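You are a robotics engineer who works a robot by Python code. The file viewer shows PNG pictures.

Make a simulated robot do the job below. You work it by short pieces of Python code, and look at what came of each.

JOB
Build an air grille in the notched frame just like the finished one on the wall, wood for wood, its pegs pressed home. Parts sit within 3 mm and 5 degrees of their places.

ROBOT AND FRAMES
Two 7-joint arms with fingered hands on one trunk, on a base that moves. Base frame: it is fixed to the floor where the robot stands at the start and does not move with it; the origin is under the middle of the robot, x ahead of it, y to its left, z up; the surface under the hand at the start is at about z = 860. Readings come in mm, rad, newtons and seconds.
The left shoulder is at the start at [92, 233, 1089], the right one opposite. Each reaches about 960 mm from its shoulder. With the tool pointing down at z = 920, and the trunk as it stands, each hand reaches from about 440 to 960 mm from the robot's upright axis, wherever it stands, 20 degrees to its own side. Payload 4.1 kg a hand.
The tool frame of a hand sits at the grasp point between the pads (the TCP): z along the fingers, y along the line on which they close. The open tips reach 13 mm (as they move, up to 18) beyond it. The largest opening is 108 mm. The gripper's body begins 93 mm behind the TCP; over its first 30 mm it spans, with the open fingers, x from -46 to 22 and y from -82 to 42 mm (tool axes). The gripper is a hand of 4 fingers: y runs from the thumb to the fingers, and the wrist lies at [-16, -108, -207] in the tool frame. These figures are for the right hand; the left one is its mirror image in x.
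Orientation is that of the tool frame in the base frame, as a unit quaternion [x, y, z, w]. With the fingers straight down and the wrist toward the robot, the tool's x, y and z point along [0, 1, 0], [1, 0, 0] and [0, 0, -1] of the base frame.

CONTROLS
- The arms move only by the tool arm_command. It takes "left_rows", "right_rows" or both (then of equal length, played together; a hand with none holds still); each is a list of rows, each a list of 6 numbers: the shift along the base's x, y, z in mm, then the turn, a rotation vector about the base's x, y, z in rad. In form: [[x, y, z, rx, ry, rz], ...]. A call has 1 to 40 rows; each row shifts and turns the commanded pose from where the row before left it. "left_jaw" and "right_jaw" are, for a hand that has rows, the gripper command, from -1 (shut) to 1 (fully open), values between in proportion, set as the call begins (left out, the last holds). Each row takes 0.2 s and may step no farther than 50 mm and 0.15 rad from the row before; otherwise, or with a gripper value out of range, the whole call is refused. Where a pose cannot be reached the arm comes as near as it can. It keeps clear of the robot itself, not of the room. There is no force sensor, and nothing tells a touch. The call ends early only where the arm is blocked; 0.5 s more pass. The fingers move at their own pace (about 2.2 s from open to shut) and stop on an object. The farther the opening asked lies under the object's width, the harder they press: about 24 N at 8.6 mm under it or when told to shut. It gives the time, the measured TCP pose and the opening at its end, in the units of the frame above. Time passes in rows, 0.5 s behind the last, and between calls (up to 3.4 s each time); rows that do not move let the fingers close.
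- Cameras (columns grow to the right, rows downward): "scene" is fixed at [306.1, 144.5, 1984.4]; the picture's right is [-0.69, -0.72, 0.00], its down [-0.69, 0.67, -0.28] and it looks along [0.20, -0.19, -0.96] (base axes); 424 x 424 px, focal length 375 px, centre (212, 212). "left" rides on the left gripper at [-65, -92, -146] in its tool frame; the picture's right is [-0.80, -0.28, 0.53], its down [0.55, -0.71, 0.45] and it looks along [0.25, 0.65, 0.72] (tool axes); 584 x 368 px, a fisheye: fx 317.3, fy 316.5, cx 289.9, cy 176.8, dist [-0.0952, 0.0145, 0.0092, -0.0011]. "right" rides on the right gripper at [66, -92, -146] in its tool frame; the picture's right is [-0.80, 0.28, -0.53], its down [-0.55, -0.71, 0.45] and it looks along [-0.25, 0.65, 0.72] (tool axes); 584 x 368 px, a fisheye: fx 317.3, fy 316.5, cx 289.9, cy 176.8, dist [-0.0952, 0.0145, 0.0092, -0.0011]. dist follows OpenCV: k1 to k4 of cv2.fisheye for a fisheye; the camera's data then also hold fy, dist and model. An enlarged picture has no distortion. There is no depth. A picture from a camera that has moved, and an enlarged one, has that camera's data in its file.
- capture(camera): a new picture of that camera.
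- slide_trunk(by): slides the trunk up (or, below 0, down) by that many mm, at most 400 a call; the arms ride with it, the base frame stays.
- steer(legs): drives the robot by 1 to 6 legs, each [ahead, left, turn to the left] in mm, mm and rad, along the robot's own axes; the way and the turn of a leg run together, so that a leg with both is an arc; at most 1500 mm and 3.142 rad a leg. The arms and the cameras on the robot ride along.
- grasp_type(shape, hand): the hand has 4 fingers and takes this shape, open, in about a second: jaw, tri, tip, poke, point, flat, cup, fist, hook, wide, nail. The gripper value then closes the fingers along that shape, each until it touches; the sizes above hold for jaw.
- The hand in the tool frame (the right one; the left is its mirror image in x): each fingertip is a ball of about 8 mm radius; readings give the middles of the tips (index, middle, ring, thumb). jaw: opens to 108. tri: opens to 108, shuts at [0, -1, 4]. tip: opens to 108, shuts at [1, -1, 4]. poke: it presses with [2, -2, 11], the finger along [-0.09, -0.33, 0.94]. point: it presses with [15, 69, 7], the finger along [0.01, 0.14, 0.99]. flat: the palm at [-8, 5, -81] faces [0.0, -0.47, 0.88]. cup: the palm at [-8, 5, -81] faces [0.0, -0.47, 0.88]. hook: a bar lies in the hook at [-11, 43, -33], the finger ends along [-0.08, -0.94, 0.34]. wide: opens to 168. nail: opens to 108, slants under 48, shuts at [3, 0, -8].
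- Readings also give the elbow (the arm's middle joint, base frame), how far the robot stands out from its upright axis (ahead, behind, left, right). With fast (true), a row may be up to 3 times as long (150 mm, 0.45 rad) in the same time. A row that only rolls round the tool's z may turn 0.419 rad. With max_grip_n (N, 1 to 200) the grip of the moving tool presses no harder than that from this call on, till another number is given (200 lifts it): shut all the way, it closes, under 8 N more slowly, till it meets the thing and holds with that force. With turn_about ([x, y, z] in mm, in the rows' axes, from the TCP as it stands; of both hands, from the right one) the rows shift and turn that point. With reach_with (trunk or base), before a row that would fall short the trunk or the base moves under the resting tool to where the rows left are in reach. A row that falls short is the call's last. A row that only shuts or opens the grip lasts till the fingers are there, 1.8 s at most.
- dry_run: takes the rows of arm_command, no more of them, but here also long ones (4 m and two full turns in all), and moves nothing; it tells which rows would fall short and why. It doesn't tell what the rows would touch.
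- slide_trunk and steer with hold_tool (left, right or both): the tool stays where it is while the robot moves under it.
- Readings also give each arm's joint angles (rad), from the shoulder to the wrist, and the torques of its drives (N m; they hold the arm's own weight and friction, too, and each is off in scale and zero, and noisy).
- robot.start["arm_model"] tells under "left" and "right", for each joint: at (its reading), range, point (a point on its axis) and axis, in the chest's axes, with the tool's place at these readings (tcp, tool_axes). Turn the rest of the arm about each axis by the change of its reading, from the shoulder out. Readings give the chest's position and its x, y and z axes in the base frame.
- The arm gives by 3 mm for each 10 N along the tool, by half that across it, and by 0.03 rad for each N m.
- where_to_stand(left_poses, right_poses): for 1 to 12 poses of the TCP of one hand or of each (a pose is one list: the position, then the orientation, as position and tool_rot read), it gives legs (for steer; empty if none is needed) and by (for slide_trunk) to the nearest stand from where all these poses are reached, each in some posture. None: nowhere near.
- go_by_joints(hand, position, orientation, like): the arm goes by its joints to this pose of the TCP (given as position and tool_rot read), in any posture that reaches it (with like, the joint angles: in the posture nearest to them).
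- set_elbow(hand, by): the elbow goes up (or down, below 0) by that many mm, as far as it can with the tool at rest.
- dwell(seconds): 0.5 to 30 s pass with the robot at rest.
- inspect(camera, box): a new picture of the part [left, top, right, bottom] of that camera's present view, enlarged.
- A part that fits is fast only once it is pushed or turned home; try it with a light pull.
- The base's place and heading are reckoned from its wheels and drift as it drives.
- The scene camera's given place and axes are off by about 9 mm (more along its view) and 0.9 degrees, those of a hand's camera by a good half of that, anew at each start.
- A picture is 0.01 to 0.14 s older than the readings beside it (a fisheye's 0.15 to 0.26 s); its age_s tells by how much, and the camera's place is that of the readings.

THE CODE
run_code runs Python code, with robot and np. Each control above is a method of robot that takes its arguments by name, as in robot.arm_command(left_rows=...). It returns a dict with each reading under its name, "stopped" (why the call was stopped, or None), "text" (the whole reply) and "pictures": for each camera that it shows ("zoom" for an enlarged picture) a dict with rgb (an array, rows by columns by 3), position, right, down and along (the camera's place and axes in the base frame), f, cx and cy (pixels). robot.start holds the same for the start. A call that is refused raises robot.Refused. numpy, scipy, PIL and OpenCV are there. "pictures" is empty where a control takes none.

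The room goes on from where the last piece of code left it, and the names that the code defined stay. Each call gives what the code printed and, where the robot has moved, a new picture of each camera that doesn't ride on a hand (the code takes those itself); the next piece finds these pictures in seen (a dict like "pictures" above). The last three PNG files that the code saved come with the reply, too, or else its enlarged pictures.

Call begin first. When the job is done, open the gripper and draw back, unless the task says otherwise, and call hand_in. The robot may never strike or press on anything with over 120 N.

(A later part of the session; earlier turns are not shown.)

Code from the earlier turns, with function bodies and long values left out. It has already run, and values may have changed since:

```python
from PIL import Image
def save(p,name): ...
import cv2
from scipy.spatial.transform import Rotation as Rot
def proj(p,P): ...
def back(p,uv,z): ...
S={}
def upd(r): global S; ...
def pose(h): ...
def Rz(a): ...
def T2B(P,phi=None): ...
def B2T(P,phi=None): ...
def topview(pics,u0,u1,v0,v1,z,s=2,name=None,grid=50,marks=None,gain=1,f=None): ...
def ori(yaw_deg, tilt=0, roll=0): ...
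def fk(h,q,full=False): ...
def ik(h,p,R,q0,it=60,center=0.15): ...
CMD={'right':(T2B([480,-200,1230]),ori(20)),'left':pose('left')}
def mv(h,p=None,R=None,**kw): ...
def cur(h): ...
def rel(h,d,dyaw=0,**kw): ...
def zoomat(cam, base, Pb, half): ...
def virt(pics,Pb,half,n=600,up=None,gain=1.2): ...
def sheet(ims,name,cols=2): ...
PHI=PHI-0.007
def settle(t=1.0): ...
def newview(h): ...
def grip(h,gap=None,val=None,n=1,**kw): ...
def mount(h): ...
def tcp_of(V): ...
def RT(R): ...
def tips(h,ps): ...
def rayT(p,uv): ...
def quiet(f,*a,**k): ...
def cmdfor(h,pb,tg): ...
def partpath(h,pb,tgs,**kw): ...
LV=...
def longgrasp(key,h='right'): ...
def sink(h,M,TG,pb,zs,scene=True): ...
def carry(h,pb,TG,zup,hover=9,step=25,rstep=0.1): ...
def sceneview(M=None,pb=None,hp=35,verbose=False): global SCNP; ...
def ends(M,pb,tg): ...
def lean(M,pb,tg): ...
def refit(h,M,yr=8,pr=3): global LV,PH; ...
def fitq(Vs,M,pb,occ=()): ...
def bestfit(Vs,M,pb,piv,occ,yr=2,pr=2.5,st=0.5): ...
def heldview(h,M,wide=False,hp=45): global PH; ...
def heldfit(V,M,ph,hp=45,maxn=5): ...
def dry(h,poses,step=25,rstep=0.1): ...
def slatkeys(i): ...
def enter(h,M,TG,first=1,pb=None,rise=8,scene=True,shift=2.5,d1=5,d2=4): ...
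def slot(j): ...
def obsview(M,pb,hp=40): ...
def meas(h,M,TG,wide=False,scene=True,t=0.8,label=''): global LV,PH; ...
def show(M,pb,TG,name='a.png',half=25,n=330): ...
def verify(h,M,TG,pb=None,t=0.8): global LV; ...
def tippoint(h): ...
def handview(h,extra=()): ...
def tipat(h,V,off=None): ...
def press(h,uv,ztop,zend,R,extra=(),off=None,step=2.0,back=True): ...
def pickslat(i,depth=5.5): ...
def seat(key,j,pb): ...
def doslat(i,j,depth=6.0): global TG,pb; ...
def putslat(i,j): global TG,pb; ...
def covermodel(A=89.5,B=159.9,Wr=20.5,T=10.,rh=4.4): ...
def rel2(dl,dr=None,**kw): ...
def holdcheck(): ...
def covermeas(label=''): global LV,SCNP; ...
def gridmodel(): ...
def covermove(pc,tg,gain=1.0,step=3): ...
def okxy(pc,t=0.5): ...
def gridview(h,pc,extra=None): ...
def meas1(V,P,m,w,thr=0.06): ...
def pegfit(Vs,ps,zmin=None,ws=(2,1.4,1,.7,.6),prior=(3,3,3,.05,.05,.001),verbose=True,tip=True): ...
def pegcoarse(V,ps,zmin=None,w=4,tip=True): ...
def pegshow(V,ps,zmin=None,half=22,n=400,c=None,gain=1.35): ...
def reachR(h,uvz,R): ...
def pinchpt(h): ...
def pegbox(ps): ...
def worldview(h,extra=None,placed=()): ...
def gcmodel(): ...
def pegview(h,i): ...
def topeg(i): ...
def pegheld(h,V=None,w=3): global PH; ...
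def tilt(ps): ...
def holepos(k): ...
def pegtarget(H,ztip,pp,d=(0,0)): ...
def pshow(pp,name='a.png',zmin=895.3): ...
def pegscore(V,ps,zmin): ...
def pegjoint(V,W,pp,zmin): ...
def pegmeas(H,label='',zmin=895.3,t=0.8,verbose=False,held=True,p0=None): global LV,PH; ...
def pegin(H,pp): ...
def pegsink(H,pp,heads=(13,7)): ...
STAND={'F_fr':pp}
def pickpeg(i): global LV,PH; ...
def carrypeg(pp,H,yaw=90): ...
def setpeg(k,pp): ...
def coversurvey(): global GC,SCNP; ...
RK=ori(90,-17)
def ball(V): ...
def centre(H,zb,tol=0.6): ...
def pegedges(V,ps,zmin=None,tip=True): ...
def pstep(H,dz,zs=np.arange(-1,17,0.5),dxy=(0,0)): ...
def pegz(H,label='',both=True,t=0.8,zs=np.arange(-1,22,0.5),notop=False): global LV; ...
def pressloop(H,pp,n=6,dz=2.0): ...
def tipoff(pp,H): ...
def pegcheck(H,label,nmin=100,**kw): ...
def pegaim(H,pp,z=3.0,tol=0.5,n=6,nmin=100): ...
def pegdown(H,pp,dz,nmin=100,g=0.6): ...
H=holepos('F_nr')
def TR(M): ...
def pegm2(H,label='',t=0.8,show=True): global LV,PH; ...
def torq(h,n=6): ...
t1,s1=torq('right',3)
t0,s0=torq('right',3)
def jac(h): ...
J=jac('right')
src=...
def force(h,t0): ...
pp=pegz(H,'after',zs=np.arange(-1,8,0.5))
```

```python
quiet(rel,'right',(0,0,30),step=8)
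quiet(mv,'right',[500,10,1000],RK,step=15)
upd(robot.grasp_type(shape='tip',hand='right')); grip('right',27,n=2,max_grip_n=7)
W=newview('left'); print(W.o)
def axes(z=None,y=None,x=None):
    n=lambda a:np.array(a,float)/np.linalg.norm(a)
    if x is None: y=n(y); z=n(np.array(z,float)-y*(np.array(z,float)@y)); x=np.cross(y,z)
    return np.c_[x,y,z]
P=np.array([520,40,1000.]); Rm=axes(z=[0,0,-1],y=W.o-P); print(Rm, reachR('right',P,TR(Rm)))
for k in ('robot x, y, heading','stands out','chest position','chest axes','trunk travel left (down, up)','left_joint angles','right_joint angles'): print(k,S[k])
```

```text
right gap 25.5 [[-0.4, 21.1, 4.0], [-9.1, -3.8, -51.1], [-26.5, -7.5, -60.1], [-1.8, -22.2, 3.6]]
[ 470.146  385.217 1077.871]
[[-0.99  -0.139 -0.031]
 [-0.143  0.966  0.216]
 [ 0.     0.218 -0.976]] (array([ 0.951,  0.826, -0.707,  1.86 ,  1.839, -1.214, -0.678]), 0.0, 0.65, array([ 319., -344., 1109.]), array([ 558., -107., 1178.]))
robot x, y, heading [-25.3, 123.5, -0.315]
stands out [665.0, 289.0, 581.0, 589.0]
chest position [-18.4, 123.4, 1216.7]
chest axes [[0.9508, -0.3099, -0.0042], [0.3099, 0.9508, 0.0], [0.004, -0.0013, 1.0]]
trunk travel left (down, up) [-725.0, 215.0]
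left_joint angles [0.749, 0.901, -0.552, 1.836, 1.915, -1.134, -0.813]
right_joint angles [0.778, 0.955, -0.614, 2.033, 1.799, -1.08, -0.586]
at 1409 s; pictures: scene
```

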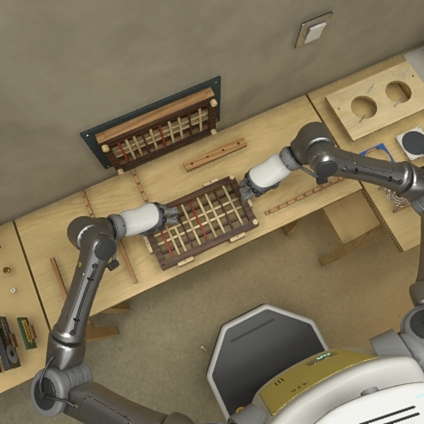

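```python
quiet(mv,'right',P,TR(Rm),step=12,rstep=0.08); settle(0.8)
V=worldview('right'); tcp=tcp_of(V); W=worldview('left')
print(tcp[0],tcp[1].T@(W.o-tcp[0]))
c=tcp[0]+tcp[1]@[-15,0,-35]
W.add(zoomat('left',W.pic(),T2B(c),90))
v=virt([W.pic(W.pics[-1])],T2B(c),80,800,T2B(-tcp[1][:,2]),1.4); im=v['rgb'].copy()
for al,col in ((20,(255,0,0)),(30,(0,255,0)),(40,(0,255,255)),(50,(255,255,0))):
    a=np.radians(al); n=np.array([np.sin(a),0,-np.cos(a)]); d=np.array([np.cos(a),0,np.sin(a)]); p=np.array([0.9,0,4])-8.5*n
    for y in (25,):
        Q=np.array([p+d*t+[0,y,0] for t in(-110,30)])@tcp[1].T+tcp[0]; u=proj(v,T2B(Q)).astype(int); cv2.line(im,tuple(map(int,u[0])),tuple(map(int,u[1])),col,1,cv2.LINE_AA)
for Pp in tips('right',tcp):
    u=proj(v,T2B(Pp)); cv2.circle(im,(int(u[0]),int(u[1])),int(8*v['f']/np.linalg.norm(Pp-W.o)),(255,0,255),1,cv2.LINE_AA)
save(im,'a.png')
```

```text
[518.929  37.801 990.377] [ -4.119 360.999 -10.94 ]
Traceback (most recent call last):
  File "code165", line 13, in <module>
    save(im,'a.png')
    ~~~~^^^^^^^^^^^^
  File "code1", line 7, in save
    Image.fromarray(np.asarray(p['rgb']).astype(np.uint8)).save(name)
                               ~^^^^^^^
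IndexError: only integers, slices (`:`), ellipsis (`...`), numpy.newaxis (`None`) and integer or boolean arrays are valid indices
at 1411 s; pictures: scene, 7432_zoom.png, 7433_zoom.png, 7434_zoom.png
```

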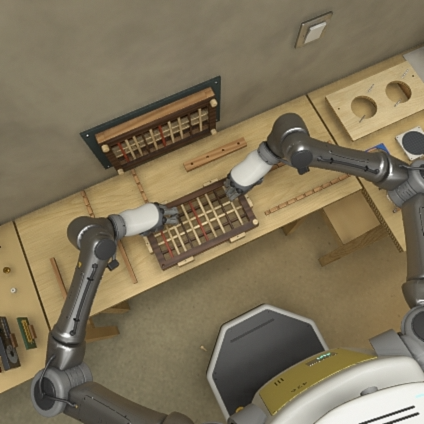

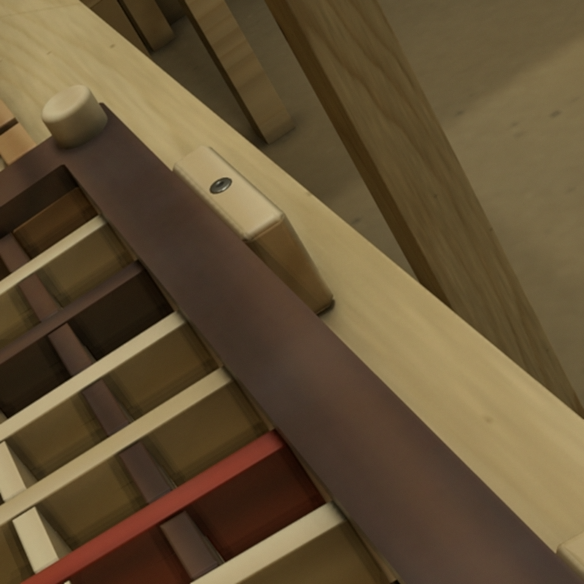

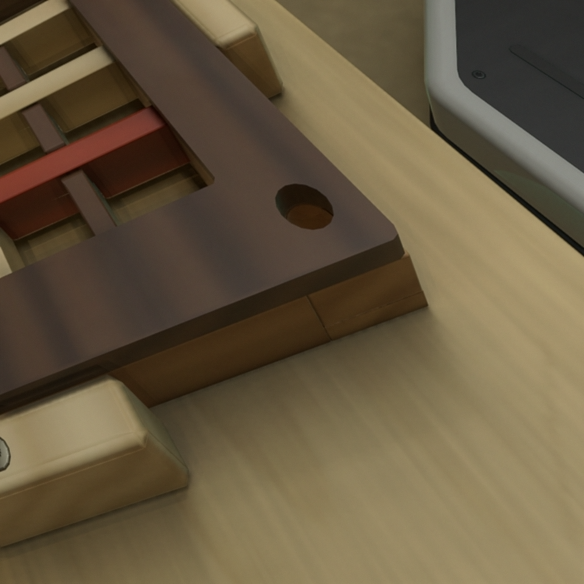

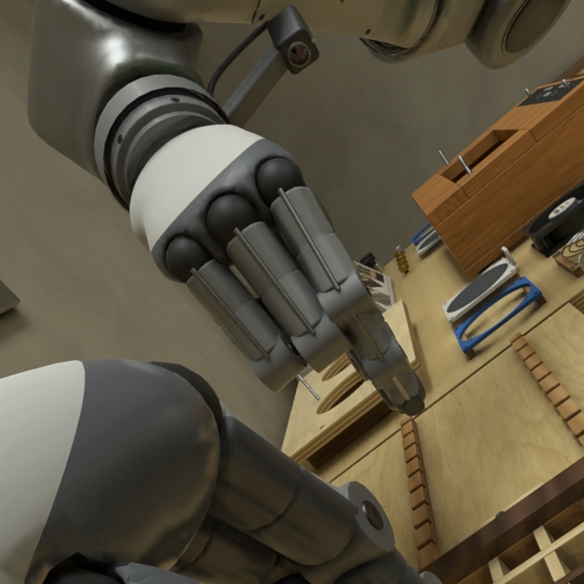

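```python
Image.fromarray(im).save('a.png')
```

```text
at 1411 s; pictures: a.png
```

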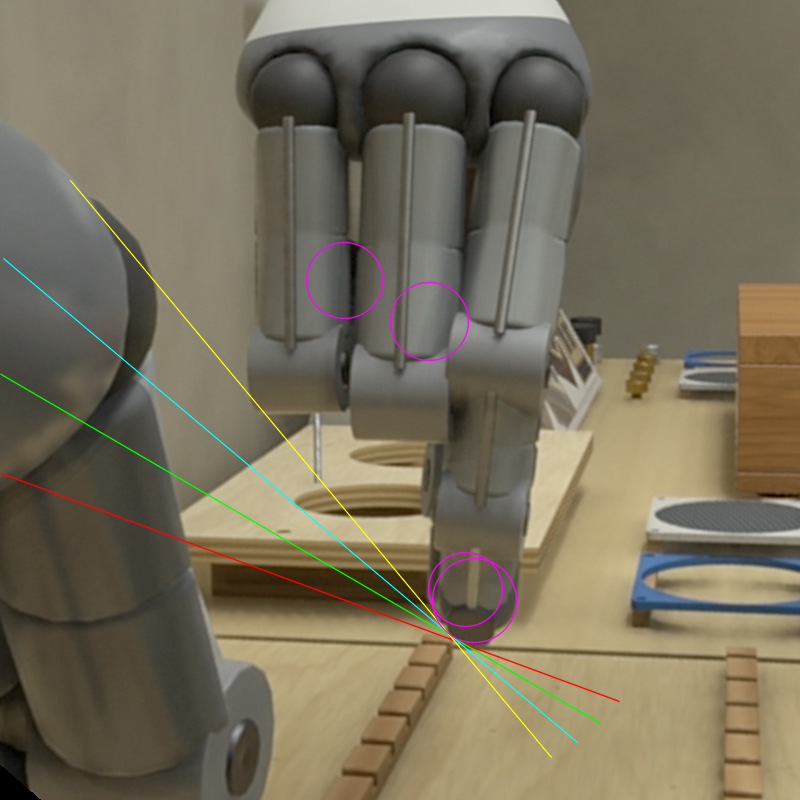

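```python
def reachH(h,uvz,R,q0=None,chest=None,heading=None):
    # chest: bench position of the chest, heading: deg in bench axes
    c=B2T(S['chest position']) if chest is None else np.array(chest,float); A=Rz(np.radians(heading or 0))
    Rm=RT(R) if isinstance(R,Rot) else R
    q,e,mg,pts=ik(h,A.T@(np.array(uvz,float)-c),A.T@Rm,S[h+'_joint angles'] if q0 is None else q0); return q,round(e,1),round(mg,2),np.round(A@pts[3]+c),np.round(A@pts[5]+c)
for h,s in(('right',1),('left',-1)):
    for P_,yw,tl in(([330,110-s*450,1050],160,-25),([330,110-s*450,1050],180,-25),([300,110-s*550,1050],180,-30),([300,110-s*550,1050],200,-20)):
        r=reachH(h,P_,ori(s*yw,tl)); print(h,P_,yw,tl,np.round(r[0],2),r[1:])
a=robot.inspect(camera='scene',box=[150,290,290,424])['pictures']['zoom']; save(a,'a.png')
a=robot.inspect(camera='scene',box=[169,313,239,383])['pictures']['zoom']; save(a,'b.png')
```

```text
right [330, -340, 1050] 160 -25 [ 1.5   1.49 -1.66  1.7   2.59 -2.01 -2.26] (17.6, 0.0, array([ 202., -453., 1324.]), array([ 510., -388., 1192.]))
right [330, -340, 1050] 180 -25 [ 1.7   1.39 -1.91  1.81  2.45 -2.01 -2.49] (23.5, 0.0, array([ 233., -426., 1354.]), array([ 516., -324., 1192.]))
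right [300, -440, 1050] 180 -30 [ 1.78  1.45 -2.18  1.69  2.31 -2.01 -2.78] (63.3, 0.0, array([ 211., -436., 1362.]), array([ 499., -424., 1176.]))
right [300, -440, 1050] 200 -20 [ 1.79  1.58 -2.06  2.    2.02 -2.01 -2.87] (35.1, 0.0, array([ 165., -458., 1364.]), array([ 457., -366., 1208.]))
left [330, 560, 1050] 160 -25 [ 1.5   1.48 -1.65  1.71  2.6  -2.01 -2.24] (15.0, 0.0, array([ 203.,  678., 1323.]), array([ 510.,  608., 1192.]))
left [330, 560, 1050] 180 -25 [ 1.7   1.39 -1.91  1.82  2.46 -2.01 -2.48] (22.1, 0.0, array([ 234.,  651., 1353.]), array([ 516.,  544., 1192.]))
left [300, 660, 1050] 180 -30 [ 1.78  1.45 -2.18  1.7   2.32 -2.01 -2.76] (63.0, 0.0, array([ 211.,  661., 1362.]), array([ 499.,  644., 1176.]))
left [300, 660, 1050] 200 -20 [ 1.8   1.58 -2.06  2.01  2.03 -2.01 -2.85] (34.6, 0.0, array([ 167.,  682., 1364.]), array([ 457.,  586., 1208.]))
at 1411 s; pictures: a.png, b.png
```

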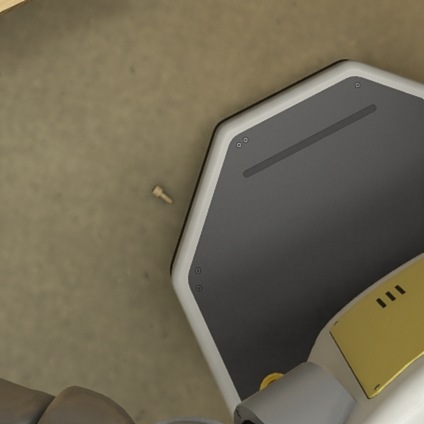

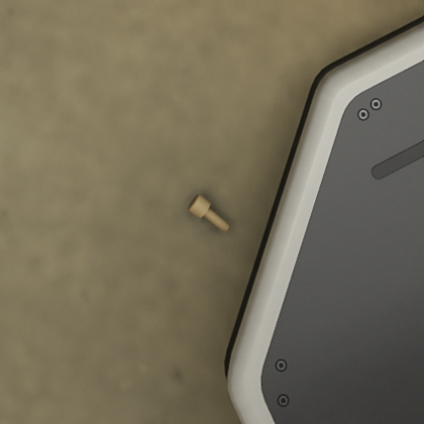

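```python
tm,Mm=mount('right'); print(tm,Mm)
best=[]
for P_ in ([250,-450,1050],[150,-520,1050],[250,-520,1000]):
    for yw in range(90,240,20):
        for tl in (-20,0,20):
            for rl in (-30,0,30):
                R_=RT(ori(yw,tl,rl)); o=np.array(P_)+R_@tm; al=R_@Mm[2]; tg=np.array([-700,-50,150])-o; tg/=np.linalg.norm(tg)
                ang=np.degrees(np.arccos(al@tg))
                if ang<28:
                    r=reachH('right',P_,R_)
                    if r[1]<1: best.append((r[2],P_,yw,tl,rl,round(ang),np.round(r[0],2),r[3],r[4]))
best.sort(key=lambda a:-a[0])
for b in best[:8]: print(b)
```

```text
[  66.203  -92.302 -145.94 ] [[-0.795  0.282 -0.537]
 [-0.552 -0.704  0.447]
 [-0.252  0.652  0.715]]
(0.38, [150, -520, 1050], 110, 20, 30, 23, array([ 0.57,  2.19, -0.99,  2.07,  2.18, -1.54, -1.63]), array([ -16., -455., 1416.]), array([ 275., -520., 1248.]))
(0.35, [250, -520, 1000], 150, 20, 30, 26, array([ 0.31,  1.93, -0.64,  2.16,  1.77, -1.66, -1.9 ]), array([  38., -489., 1343.]), array([ 346., -440., 1198.]))
(0.33, [150, -520, 1050], 150, 0, 30, 8, array([ 0.04,  2.2 , -0.55,  2.15,  2.09, -1.67, -2.23]), array([  32., -446., 1430.]), array([ 302., -472., 1221.]))
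(0.32, [250, -520, 1000], 110, 20, 30, 27, array([ 0.67,  1.85, -0.96,  1.86,  2.06, -1.69, -1.48]), array([  56., -495., 1322.]), array([ 375., -520., 1198.]))
(0.31, [250, -520, 1000], 130, 20, 30, 24, array([ 0.63,  1.88, -0.93,  2.01,  1.92, -1.7 , -1.68]), array([  50., -494., 1328.]), array([ 368., -478., 1198.]))
(0.29, [150, -520, 1050], 130, 0, 0, 26, array([ 1.1 ,  2.21, -1.47,  1.89,  2.36, -1.72, -2.45]), array([ -58., -464., 1384.]), array([ 232., -592., 1257.]))
(0.29, [150, -520, 1050], 130, 20, 30, 20, array([ 0.5 ,  2.24, -0.94,  2.23,  2.04, -1.5 , -1.83]), array([ -20., -444., 1433.]), array([ 268., -478., 1248.]))
(0.26, [250, -450, 1050], 110, 20, 30, 26, array([ 0.66,  1.9 , -0.77,  2.04,  2.18, -1.74, -1.27]), array([  47., -490., 1340.]), array([ 375., -450., 1248.]))
at 1411 s; pictures: none, as the robot has not moved
```

```python
quiet(mv,'right',[480,-20,1080],ori(90,0,0),step=20,rstep=0.08)
quiet(mv,'right',[300,-330,1090],ori(115,0,10),step=30,rstep=0.08); print(np.round(S['right_joint angles'],2))
mv('right',[150,-520,1050],ori(150,0,30),step=25,rstep=0.08); print(np.round(S['right_joint angles'],2),S['right_elbow'])
settle(0.6); V=newview('right'); b=V.pic(); Image.fromarray(np.asarray(b['rgb']).astype(np.uint8)).resize((1168,736),Image.BICUBIC).save('a.png')
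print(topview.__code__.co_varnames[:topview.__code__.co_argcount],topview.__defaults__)
```

```text
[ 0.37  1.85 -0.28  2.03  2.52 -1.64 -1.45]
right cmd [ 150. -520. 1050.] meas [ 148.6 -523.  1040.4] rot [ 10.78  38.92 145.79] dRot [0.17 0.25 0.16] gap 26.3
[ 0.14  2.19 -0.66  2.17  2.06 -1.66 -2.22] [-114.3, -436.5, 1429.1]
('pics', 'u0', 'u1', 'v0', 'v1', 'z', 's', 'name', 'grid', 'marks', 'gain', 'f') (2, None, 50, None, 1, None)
at 1419 s; pictures: scene, a.png
```

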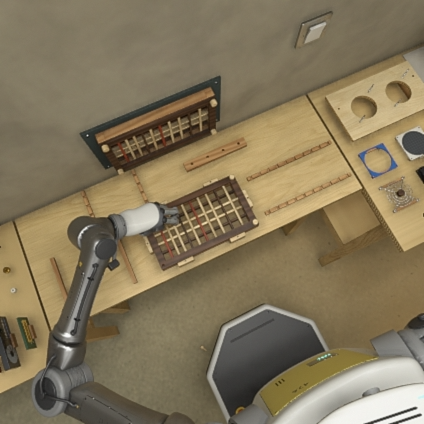

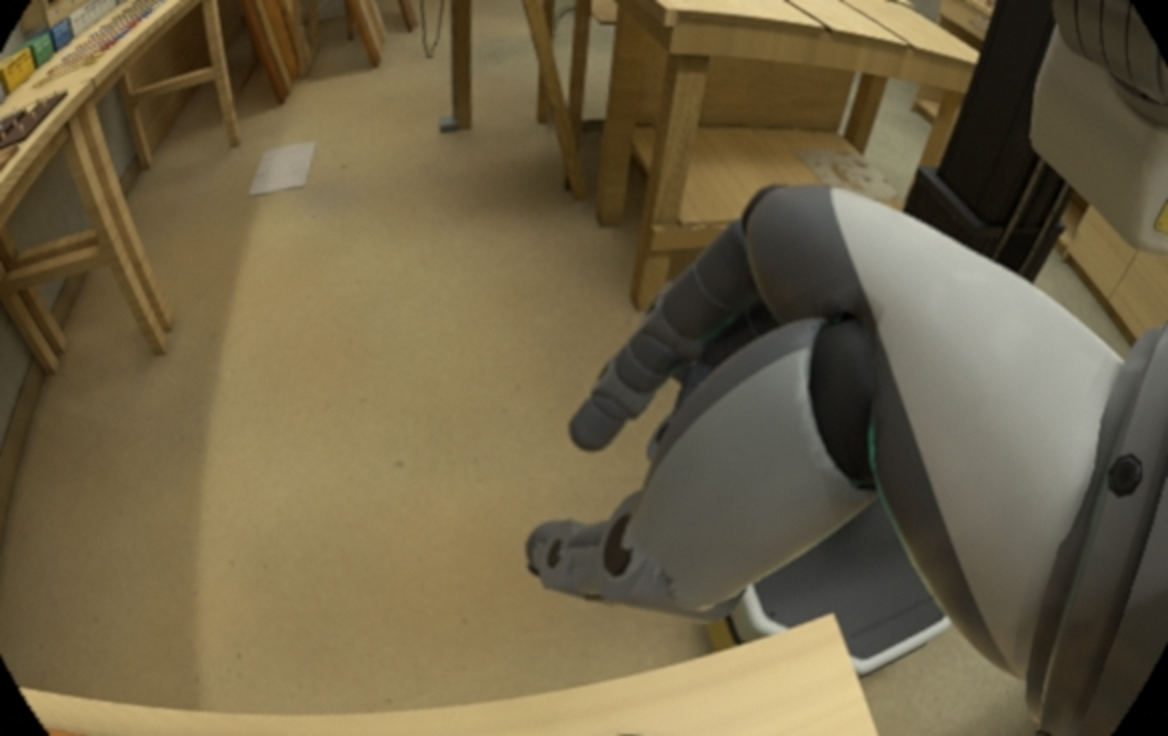

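```python
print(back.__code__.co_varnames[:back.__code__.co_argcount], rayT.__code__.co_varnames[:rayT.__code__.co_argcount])
def onplane(pic,uv,z):
    o,d=rayT(pic,uv); return o+d*(z-o[2])/d[2]
b=V.pic()
for nm,uv,z in (('leg front',(640,312),0),('leg2',(607,228),0),('top corner',(672,22),860),('top edge',(975,70),860),('top left far',(645,0),860),('rbench corner',(835,615),860),('rbench edge',(300,712),860),('trestle',(165,352),0),('base',(720,650),0)):
    print(nm,np.round(onplane(b,np.array(uv)/2,z)))
sp=newview('scene').pic()
for nm,uv,z in (('bench front L',(57,334),860),('bench front R',(362,188),860),('rbench corner',(405,250),860),('lbench corner',(62,366),860),('lbench edge',(0,394),860),('shelf leg',(322,265),0),('leg L',(122,335),0)):
    print(nm,np.round(onplane(sp,np.array(uv,float),z)))
topview([b],-1500,500,-1400,900,0,0.4,'a.png',200)
topview([sp],-500,900,-900,1100,0,0.5,'b.png',100)
```

```text
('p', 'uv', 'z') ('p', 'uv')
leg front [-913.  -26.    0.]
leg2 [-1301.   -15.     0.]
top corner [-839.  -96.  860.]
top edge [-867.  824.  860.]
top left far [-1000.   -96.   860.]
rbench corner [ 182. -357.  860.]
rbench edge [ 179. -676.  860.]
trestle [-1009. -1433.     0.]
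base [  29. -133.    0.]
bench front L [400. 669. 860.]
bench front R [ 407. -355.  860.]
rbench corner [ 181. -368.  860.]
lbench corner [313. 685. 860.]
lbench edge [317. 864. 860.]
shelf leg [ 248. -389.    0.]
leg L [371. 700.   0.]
at 1419 s; pictures: a.png, b.png
```

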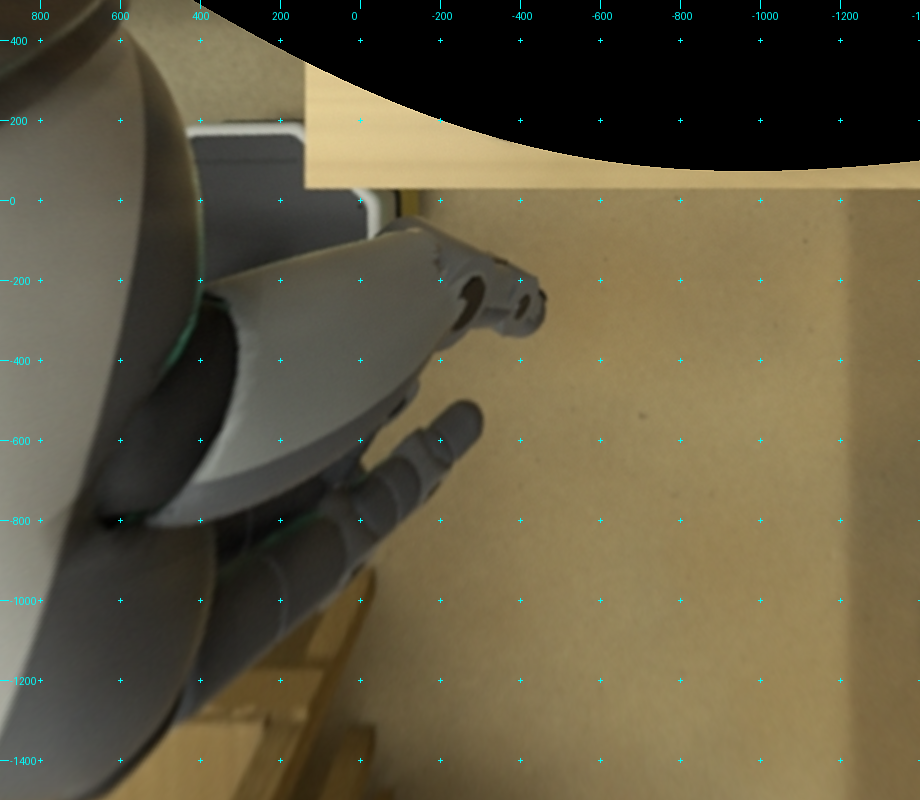

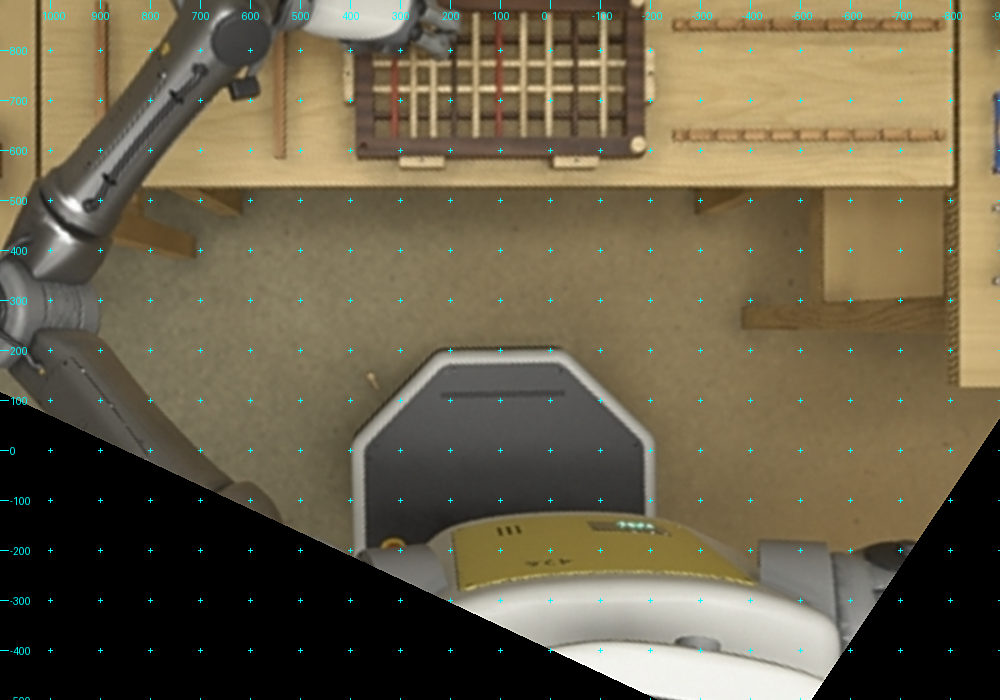

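```python
def floorR(d,al):
    a=np.radians(al); d=np.r_[np.array(d[:2],float)/np.hypot(*d[:2]),0]; k=np.array([0,0,1.]); z=np.sin(a)*d-np.cos(a)*k; x=np.cos(a)*d+np.sin(a)*k; return np.c_[x,np.cross(z,x),z]
dP=np.array([122.4-150.6,344.2-359.7]); RF=floorR(dP,38); PF=np.array([145.5,357,9.]); print(RF)
res=[]; q0=[0.9,0.85,-0.9,1.9,1.5,-1.1,-0.5]
for hd in (0,20,40,60,80):
    for bu in (-150,-250,-350,-450):
        for bv in (-150,-50,50,150,250,350):
            for cz in (500,600):
                D=np.hypot(PF[0]-bu,PF[1]-bv)
                if D<480 or D>720: continue
                r=reachH('right',PF,RF,q0,[bu,bv,cz],hd)
                if r[1]<1: res.append((r[2],hd,bu,bv,cz,round(D),np.round(r[0],2),r[3],r[4]))
res.sort(key=lambda a:-a[0])
for b in res[:25]: print(b)
```

```text
[[-0.691 -0.482 -0.54 ]
 [-0.38   0.876 -0.297]
 [ 0.616  0.    -0.788]]
(0.97, 80, -150, -150, 500, 587, array([ 0.38,  0.73, -0.53,  1.55,  1.59, -1.03, -0.2 ]), array([353.,  -4., 240.]), array([321., 330., 162.]))
(0.97, 80, -150, -50, 600, 503, array([ 0.15,  0.69, -0.52,  1.54,  1.57, -0.95, -0.41]), array([337.,  17., 304.]), array([320., 330., 162.]))
(0.93, 80, -150, -150, 600, 587, array([ 0.38,  0.53, -0.46,  1.2 ,  1.56, -1.07, -0.5 ]), array([294.,  16., 302.]), array([320., 330., 162.]))
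(0.92, 60, -150, -50, 500, 503, array([ 0.54,  0.59, -0.82,  1.6 ,  1.57, -1.04, -0.2 ]), array([352.,  -5., 236.]), array([321., 330., 162.]))
(0.9, 80, -250, 50, 600, 501, array([-0.07,  0.79, -0.28,  1.55,  1.7 , -1.11, -0.64]), array([259.,  32., 324.]), array([320., 330., 162.]))
(0.87, 80, -250, -50, 500, 568, array([ 0.13,  0.88, -0.32,  1.63,  1.73, -1.14, -0.39]), array([291.,  -0., 255.]), array([320., 330., 162.]))
(0.84, 60, -250, 50, 500, 501, array([ 0.38,  0.8 , -0.66,  1.67,  1.72, -1.15, -0.39]), array([287.,   0., 256.]), array([320., 330., 162.]))
(0.84, 80, -250, -50, 600, 568, array([ 0.18,  0.69, -0.32,  1.31,  1.66, -1.17, -0.64]), array([243.,  29., 311.]), array([320., 330., 162.]))
(0.83, 60, -250, 50, 600, 501, array([ 0.36,  0.62, -0.64,  1.35,  1.66, -1.18, -0.64]), array([242.,  30., 312.]), array([320., 330., 162.]))
(0.82, 60, -150, -50, 600, 503, array([ 0.5 ,  0.42, -0.77,  1.25,  1.55, -1.06, -0.49]), array([298.,  15., 300.]), array([320., 330., 162.]))
(0.79, 60, -250, -50, 500, 568, array([ 0.58,  0.61, -0.68,  1.36,  1.7 , -1.21, -0.43]), array([265.,   2., 252.]), array([320., 330., 162.]))
(0.79, 80, -250, -150, 500, 643, array([ 0.4 ,  0.75, -0.37,  1.31,  1.7 , -1.22, -0.44]), array([262.,   3., 253.]), array([320., 330., 162.]))
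(0.77, 60, -150, -150, 500, 587, array([ 0.73,  0.37, -0.76,  1.18,  1.6 , -1.13, -0.34]), array([304.,  -2., 251.]), array([320., 330., 162.]))
(0.77, 60, -250, -50, 600, 568, array([ 0.59,  0.41, -0.61,  0.94,  1.63, -1.24, -0.74]), array([211.,  46., 323.]), array([320., 330., 162.]))
(0.75, 40, -250, 50, 500, 501, array([ 0.73,  0.45, -0.92,  1.35,  1.73, -1.25, -0.49]), array([243.,   8., 258.]), array([320., 330., 162.]))
(0.75, 80, -250, -150, 600, 643, array([ 0.48,  0.55, -0.3 ,  0.87,  1.61, -1.26, -0.76]), array([205.,  50., 326.]), array([320., 330., 162.]))
(0.71, 60, -350, 250, 500, 507, array([-0.01,  1.07, -0.36,  1.72,  1.93, -1.3 , -0.75]), array([190.,  47., 307.]), array([320., 330., 162.]))
(0.71, 80, -350, 50, 500, 583, array([-0.07,  0.97, -0.09,  1.56,  1.87, -1.3 , -0.63]), array([207.,  27., 280.]), array([320., 330., 162.]))
(0.71, 80, -350, 150, 500, 537, array([-0.35,  0.99,  0.06,  1.71,  1.9 , -1.29, -0.71]), array([195.,  40., 299.]), array([320., 330., 162.]))
(0.71, 80, -350, 150, 600, 537, array([-0.21,  0.85, -0.08,  1.4 ,  1.83, -1.3 , -0.91]), array([171.,  82., 348.]), array([320., 330., 162.]))
(0.7, 60, -250, -150, 500, 643, array([ 0.83,  0.36, -0.62,  0.83,  1.66, -1.3 , -0.62]), array([211.,  26., 281.]), array([320., 330., 162.]))
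(0.7, 60, -350, 150, 500, 537, array([ 0.24,  0.95, -0.48,  1.58,  1.88, -1.3 , -0.65]), array([202.,  31., 284.]), array([320., 330., 162.]))
(0.7, 60, -350, 250, 600, 507, array([ 0.07,  0.89, -0.45,  1.41,  1.84, -1.31, -0.94]), array([165.,  89., 352.]), array([320., 330., 162.]))
(0.7, 60, -350, 350, 500, 496, array([-0.26,  1.15, -0.22,  1.77,  1.99, -1.3 , -0.9 ]), array([168.,  78., 340.]), array([320., 330., 162.]))
(0.7, 80, -350, 250, 600, 507, array([-0.43,  0.86,  0.02,  1.48,  1.86, -1.31, -1.03]), array([157., 110., 369.]), array([320., 330., 162.]))
at 1419 s; pictures: none, as the robot has not moved
```

```python
quiet(mv,'right',[300,-330,1090],ori(115,0,10),step=30,rstep=0.08)
mv('right',[420,-90,1080],ori(85,0,0),step=30,rstep=0.08); print(np.round(S['right_joint angles'],2),B2T(S['right_elbow']))
quiet(rel,'left',(0,0,60),step=15)
mv('left',[420,300,1080],ori(-80,-15,0),step=30,rstep=0.08); print(np.round(S['left_joint angles'],2),B2T(S['left_elbow']))
print(S['stands out'],B2T(S['chest position']),S['robot x, y, heading'],PHI)
```

```text
right cmd [ 420.  -90. 1080.] meas [ 417.2  -95.4 1069.2] rot [-0.1   0.07 85.15] dRot [-0.11 -0.01  0.15] gap 26.3
[ 0.83  1.32 -0.52  2.33  1.89 -1.21 -0.32] [ 209.934 -463.048 1203.9  ]
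left cmd [ 420.  300. 1080.] meas [ 423.7  292.1 1076.6] rot [-10.28 -12.43 -79.51] dRot [ 0.16 -0.08  0.03] gap 26.2
[ 0.69  1.28 -0.41  2.33  1.9  -1.   -0.34] [ 181.305  691.529 1171.2  ]
[536.0, 289.0, 658.0, 651.0] [ -56.87   110.572 1220.   ] [-25.3, 123.5, -0.315] -0.32814058236695665
at 1427 s; pictures: scene
```

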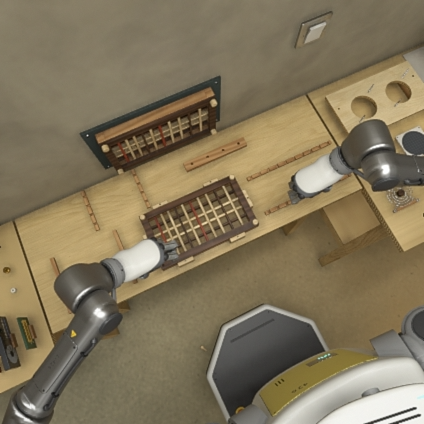

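```python
src='''
def base():
    x,y,t=S['robot x, y, heading']; p=B2T([x,y,0]); return p[:2],np.degrees(t-PHI)
def resync():
    for h in('left','right'): CMD[h]=pose(h)
def drive(u,v,hd,**kw):
    p,a=base(); d=Rz(np.radians(a)).T@np.r_[np.array([u,v])-p,0]; da=np.radians(hd-a)
    legs=[]
    if np.hypot(*d[:2])>2: legs.append([float(d[0]),float(d[1]),0.])
    if abs(da)>0.004: legs.append([0.,0.,float(da)])
    r=upd(robot.steer(legs=legs,**kw)); resync(); print('stopped',r['stopped'],'base',base(),S['stands out'])
'''
open('lib35.py','w').write(src); exec(src)
BASE0=base(); print(BASE0, pose('right'))
drive(-330,60,BASE0[1])
for h in('left','right'):
    r=upd(robot.set_elbow(hand=h,by=-130)); print(r['stopped'],np.round(B2T(S[h+'_elbow'])),np.round(S[h+'_joint angles'],2))
resync(); print(S['stands out'])
```

```text
(array([-63.752, 108.757]), 0.7528999099706453) (array([ 366.4, -223.5, 1068.9]), Rotation.from_matrix(array([[-0.916,  0.401, -0.   ],
                            [ 0.401,  0.916, -0.002],
                            [-0.   , -0.002, -1.   ]])))
stopped None base (array([-325.798,   61.481]), 1.0966745870491394) [536.0, 289.0, 658.0, 651.0]
None [ -62.  583. 1044.] [ 0.54  0.9  -0.06  2.33  1.74 -1.43 -0.24]
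None [ -24. -464. 1079.] [ 0.64  0.96 -0.14  2.32  1.76 -1.62 -0.23]
[536.0, 289.0, 602.0, 610.0]
at 1432 s; pictures: scene
```

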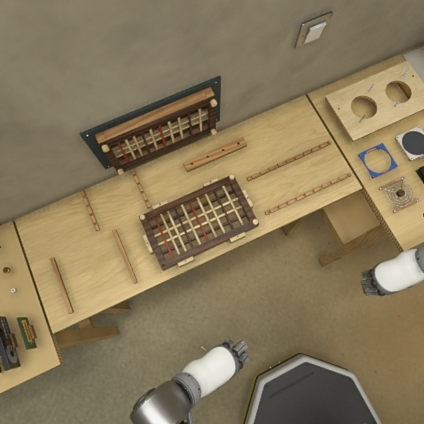

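```python
c=cur('left'); print(c)
for yw in (0,40,70,90):
    r=reachH('left',[150,400,1080],ori(yw,0,0)); print(yw,np.round(r[0],2),r[1:])
print(np.round(S['left_joint angles'],2))
sp=newview('scene').pic(); topview([sp],-500,900,-900,1100,0,0.5,'b.png',100)
```

```text
[ 159.308  244.17  1077.6  ]
0 [ 0.44  1.68 -0.36  2.51  1.08 -1.24  1.23] (61.9, 0.0, array([-184.,  676., 1271.]), array([  61.,  437., 1291.]))
40 [ 1.41  1.61 -1.39  2.51  1.08 -1.64  2.08] (100.7, 0.0, array([-107.,  646., 1330.]), array([  96.,  371., 1295.]))
70 [ 1.86  1.43 -1.82  2.51  1.39 -1.75  2.65] (28.8, 0.0, array([ -50.,  597., 1390.]), array([ 111.,  310., 1291.]))
90 [ 2.02  1.32 -1.98  2.44  1.64 -1.72  2.94] (0.0, 0.07, array([ -27.,  563., 1425.]), array([ 134.,  292., 1287.]))
[ 0.55  0.9  -0.06  2.33  1.74 -1.44 -0.24]
at 1432 s; pictures: b.png
```

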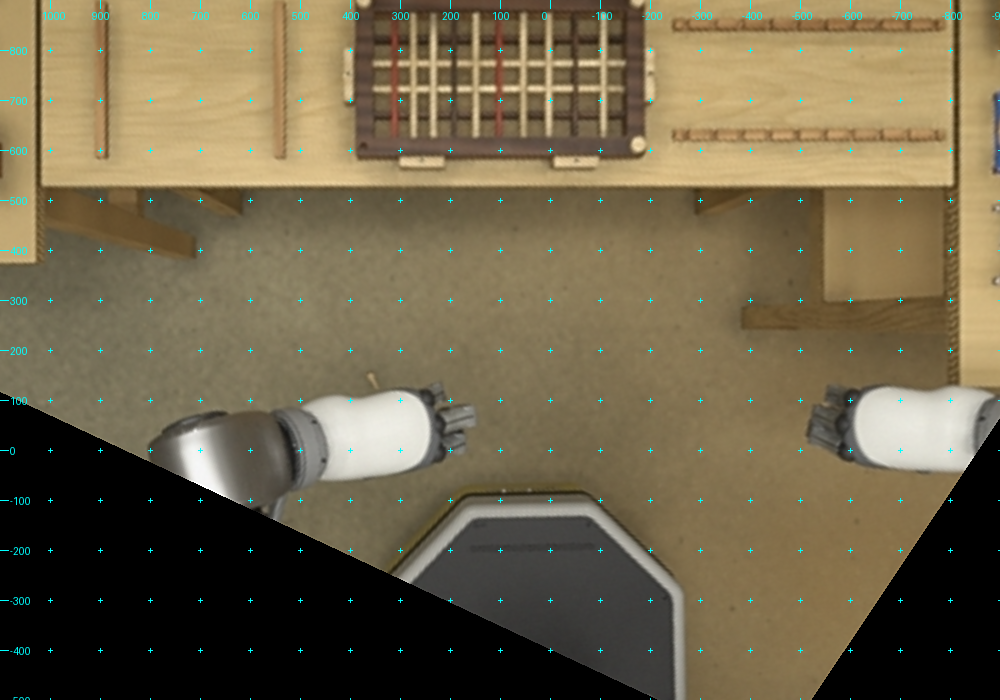

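```python
for P_,yw,tl in (([200,-100,1000],130,-15),([200,-100,1000],150,-15),([220,0,950],140,-10),([220,-50,950],150,0)):
    r=reachH('right',P_,ori(yw,tl,0)); print(P_,yw,np.round(r[0],2),r[1:])
mv('right',[200,-100,1000],ori(130,-15,0),step=20,rstep=0.08); print(np.round(S['right_joint angles'],2),B2T(S['right_elbow']))
settle(0.6); V=newview('right'); b=V.pic(); Image.fromarray(np.asarray(b['rgb']).astype(np.uint8)).resize((1168,736),Image.BICUBIC).save('a.png')
topview([b],-1300,700,-400,1900,0,0.4,'b.png',200)
```

```text
[200, -100, 1000] 130 [ 1.01  0.95 -0.78  1.73  2.27 -1.57 -1.28] (0.0, 0.44, array([  46., -423., 1151.]), array([ 314., -211., 1172.]))
[200, -100, 1000] 150 [ 1.23  0.89 -1.05  1.59  2.39 -1.73 -1.59] (0.0, 0.28, array([  84., -385., 1199.]), array([ 345., -165., 1172.]))
[220, 0, 950] 140 [ 1.16  0.7  -1.    1.59  2.14 -1.54 -1.36] (0.0, 0.47, array([ 105., -330., 1147.]), array([ 340.,  -79., 1135.]))
[220, -50, 950] 150 [ 1.28  0.81 -1.18  1.69  2.13 -1.52 -1.51] (0.0, 0.49, array([ 104., -352., 1200.]), array([ 322.,  -90., 1157.]))
right cmd [ 200. -100. 1000.] meas [ 200.8 -100.4  998.1] rot [ 16.84  -7.82 129.18] dRot [-0.13 -0.09  0.06] gap 26.3
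[ 0.83  0.8  -0.44  1.78  2.1  -1.78 -1.12] [  40.775 -397.783 1078.   ]
at 1436 s; pictures: scene, a.png, b.png
```

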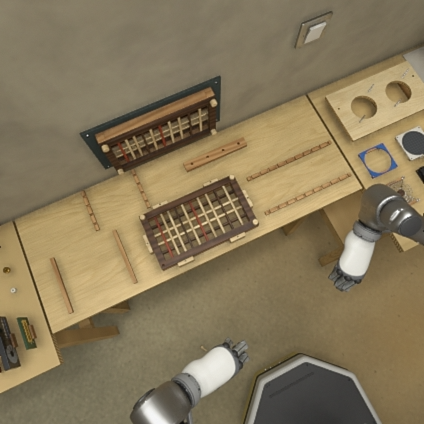

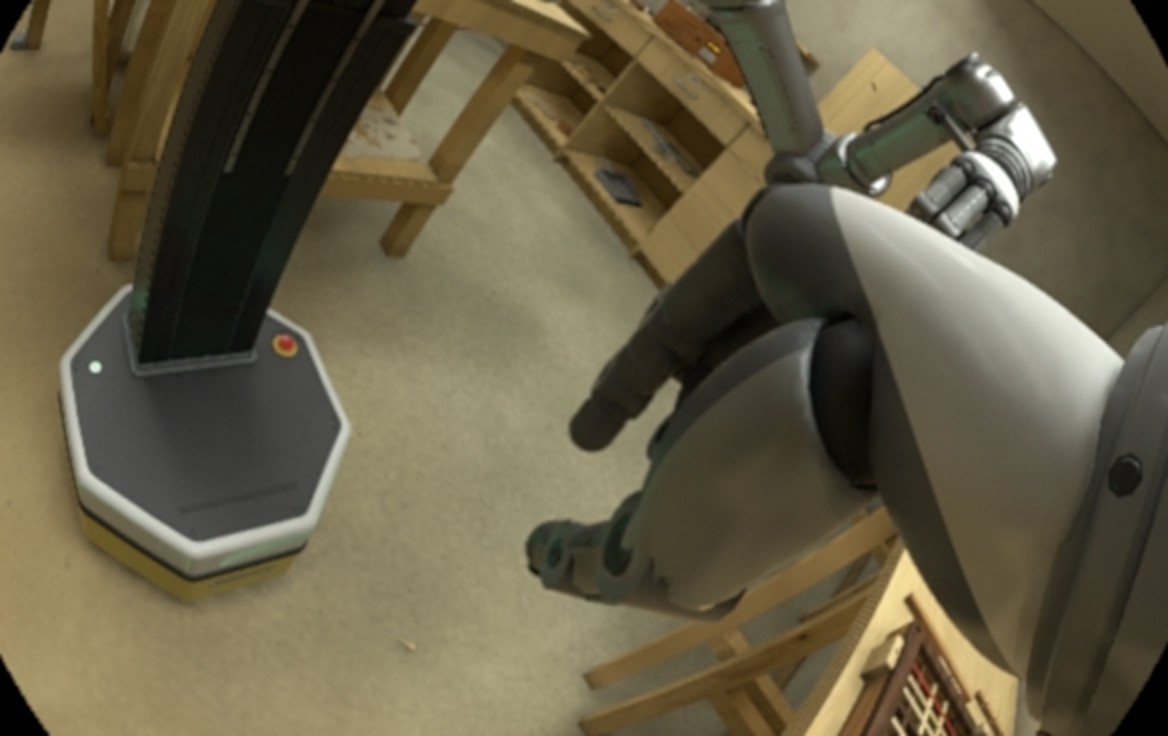

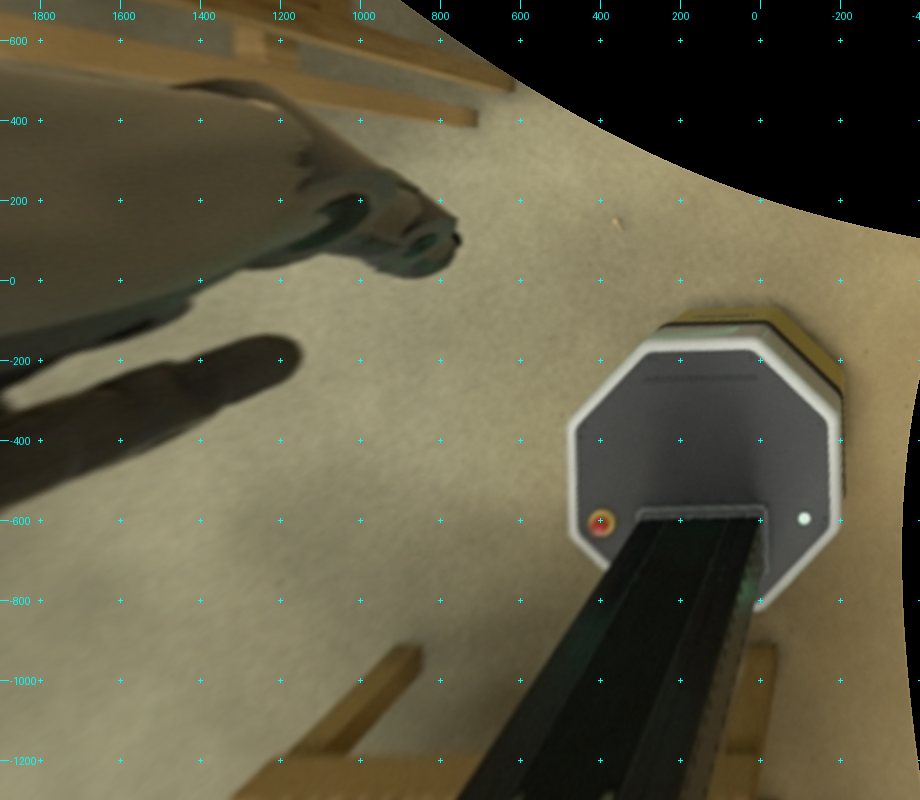

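```python
p,a=base(); A=Rz(np.radians(a-60))
Pr=np.r_[p,0]+Rz(np.radians(a))@[520,-170,1000]; r=reachH('right',Pr,A@RF); print(np.round(r[0],2),r[1:])
mv('right',Pr,TR(A@RF),step=20,rstep=0.08); print(np.round(S['right_joint angles'],2),B2T(S['right_elbow']),S['stands out'])
drive(p[0],p[1],60)
print(cur('right'),cur('left'),B2T(S['right_elbow']),B2T(S['left_elbow']))
```

```text
[ 0.74  0.99 -0.55  1.92  1.96 -1.29  0.05] (0.0, 0.59, array([ -13., -458., 1097.]), array([ 264., -263., 1153.]))
right cmd [ 197.5  -98.6 1000. ] meas [ 198.8 -101.5  999.7] rot [34.45 20.04 57.38] dRot [-0.12  0.22 -0.14] gap 26.3
[ 0.73  1.03 -0.53  1.94  1.97 -1.27  0.06] [ -12.398 -465.007 1097.6  ] [639.0, 289.0, 602.0, 613.0]
stopped None base (array([-324.259,   63.167]), 58.621637218183785) [638.0, 289.0, 602.0, 614.0]
[ 94.189 413.414 998.7  ] [-219.199  566.904 1077.2  ] [ 287.404   37.95  1100.3  ] [-619.133  565.645 1042.8  ]
at 1443 s; pictures: scene
```

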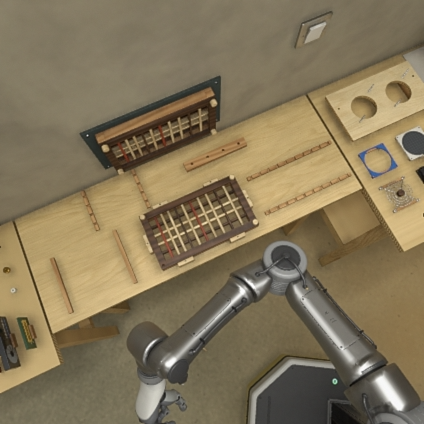

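```python
mv('right',[70,420,820],TR(RF),step=20,rstep=0.08); print(np.round(S['right_joint angles'],2),B2T(S['right_elbow']),S['stands out'])
e=B2T(S['right_elbow'])
if e[0]<250:
    r=upd(robot.slide_trunk(by=-330)); resync(); print(r['stopped'],cur('right'),cur('left'),B2T(S['right_elbow']),B2T(S['left_elbow']),S['trunk travel left (down, up)'])
```

```text
right cmd [ 70. 420. 820.] meas [ 68.7 419.6 819.2] rot [ 23.58  39.42 113.2 ] dRot [-0.15  0.4  -0.42] gap 26.3
[ 0.57  0.83 -0.69  1.75  1.77 -1.18 -0.2 ] [ 236.956   49.297 1009.6  ] [636.0, 289.0, 602.0, 571.0]
None [ 70.017 420.185 489.8  ] [-218.382  567.605  748.8  ] [243.032  48.514 681.   ] [-621.296  567.655  712.6  ] [-395.0, 545.0]
at 1450 s; pictures: scene
```

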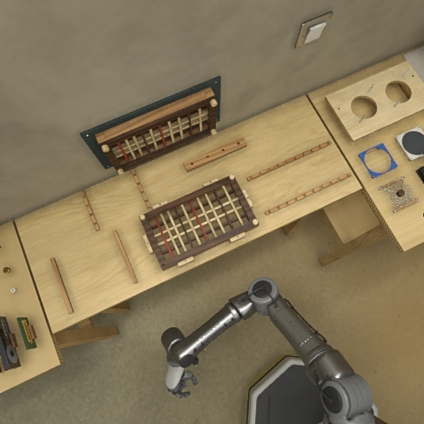

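```python
r=upd(robot.slide_trunk(by=-330)); resync(); print(r['stopped'],cur('right'),cur('left'),B2T(S['right_elbow']),B2T(S['left_elbow']),S['trunk travel left (down, up)'])
mv('right',[135,365,130],TR(RF),step=15); print(np.round(S['right_joint angles'],2),B2T(S['right_elbow']))
settle(0.7); V=newview('right'); b=V.pic(); Image.fromarray(np.asarray(b['rgb']).astype(np.uint8)).resize((1168,736),Image.BICUBIC).save('a.png')
print(proj(b,T2B(PF)))
```

```text
None [ 68.629 419.607 160.8  ] [-217.87   566.723  419.   ] [239.705  49.599 356.   ] [-619.858  565.292  383.9  ] [-65.0, 875.0]
right cmd [135. 365. 130.] meas [136.4 368.4 129.7] rot [ 22.88  38.91 113.72] dRot [ 0.04 -0.3  -0.02] gap 26.3
[ 0.49  0.9  -0.63  1.64  1.86 -1.24 -0.42] [245.996  10.332 359.4  ]
[296.27 321.4 ]
at 1458 s; pictures: scene, a.png
```

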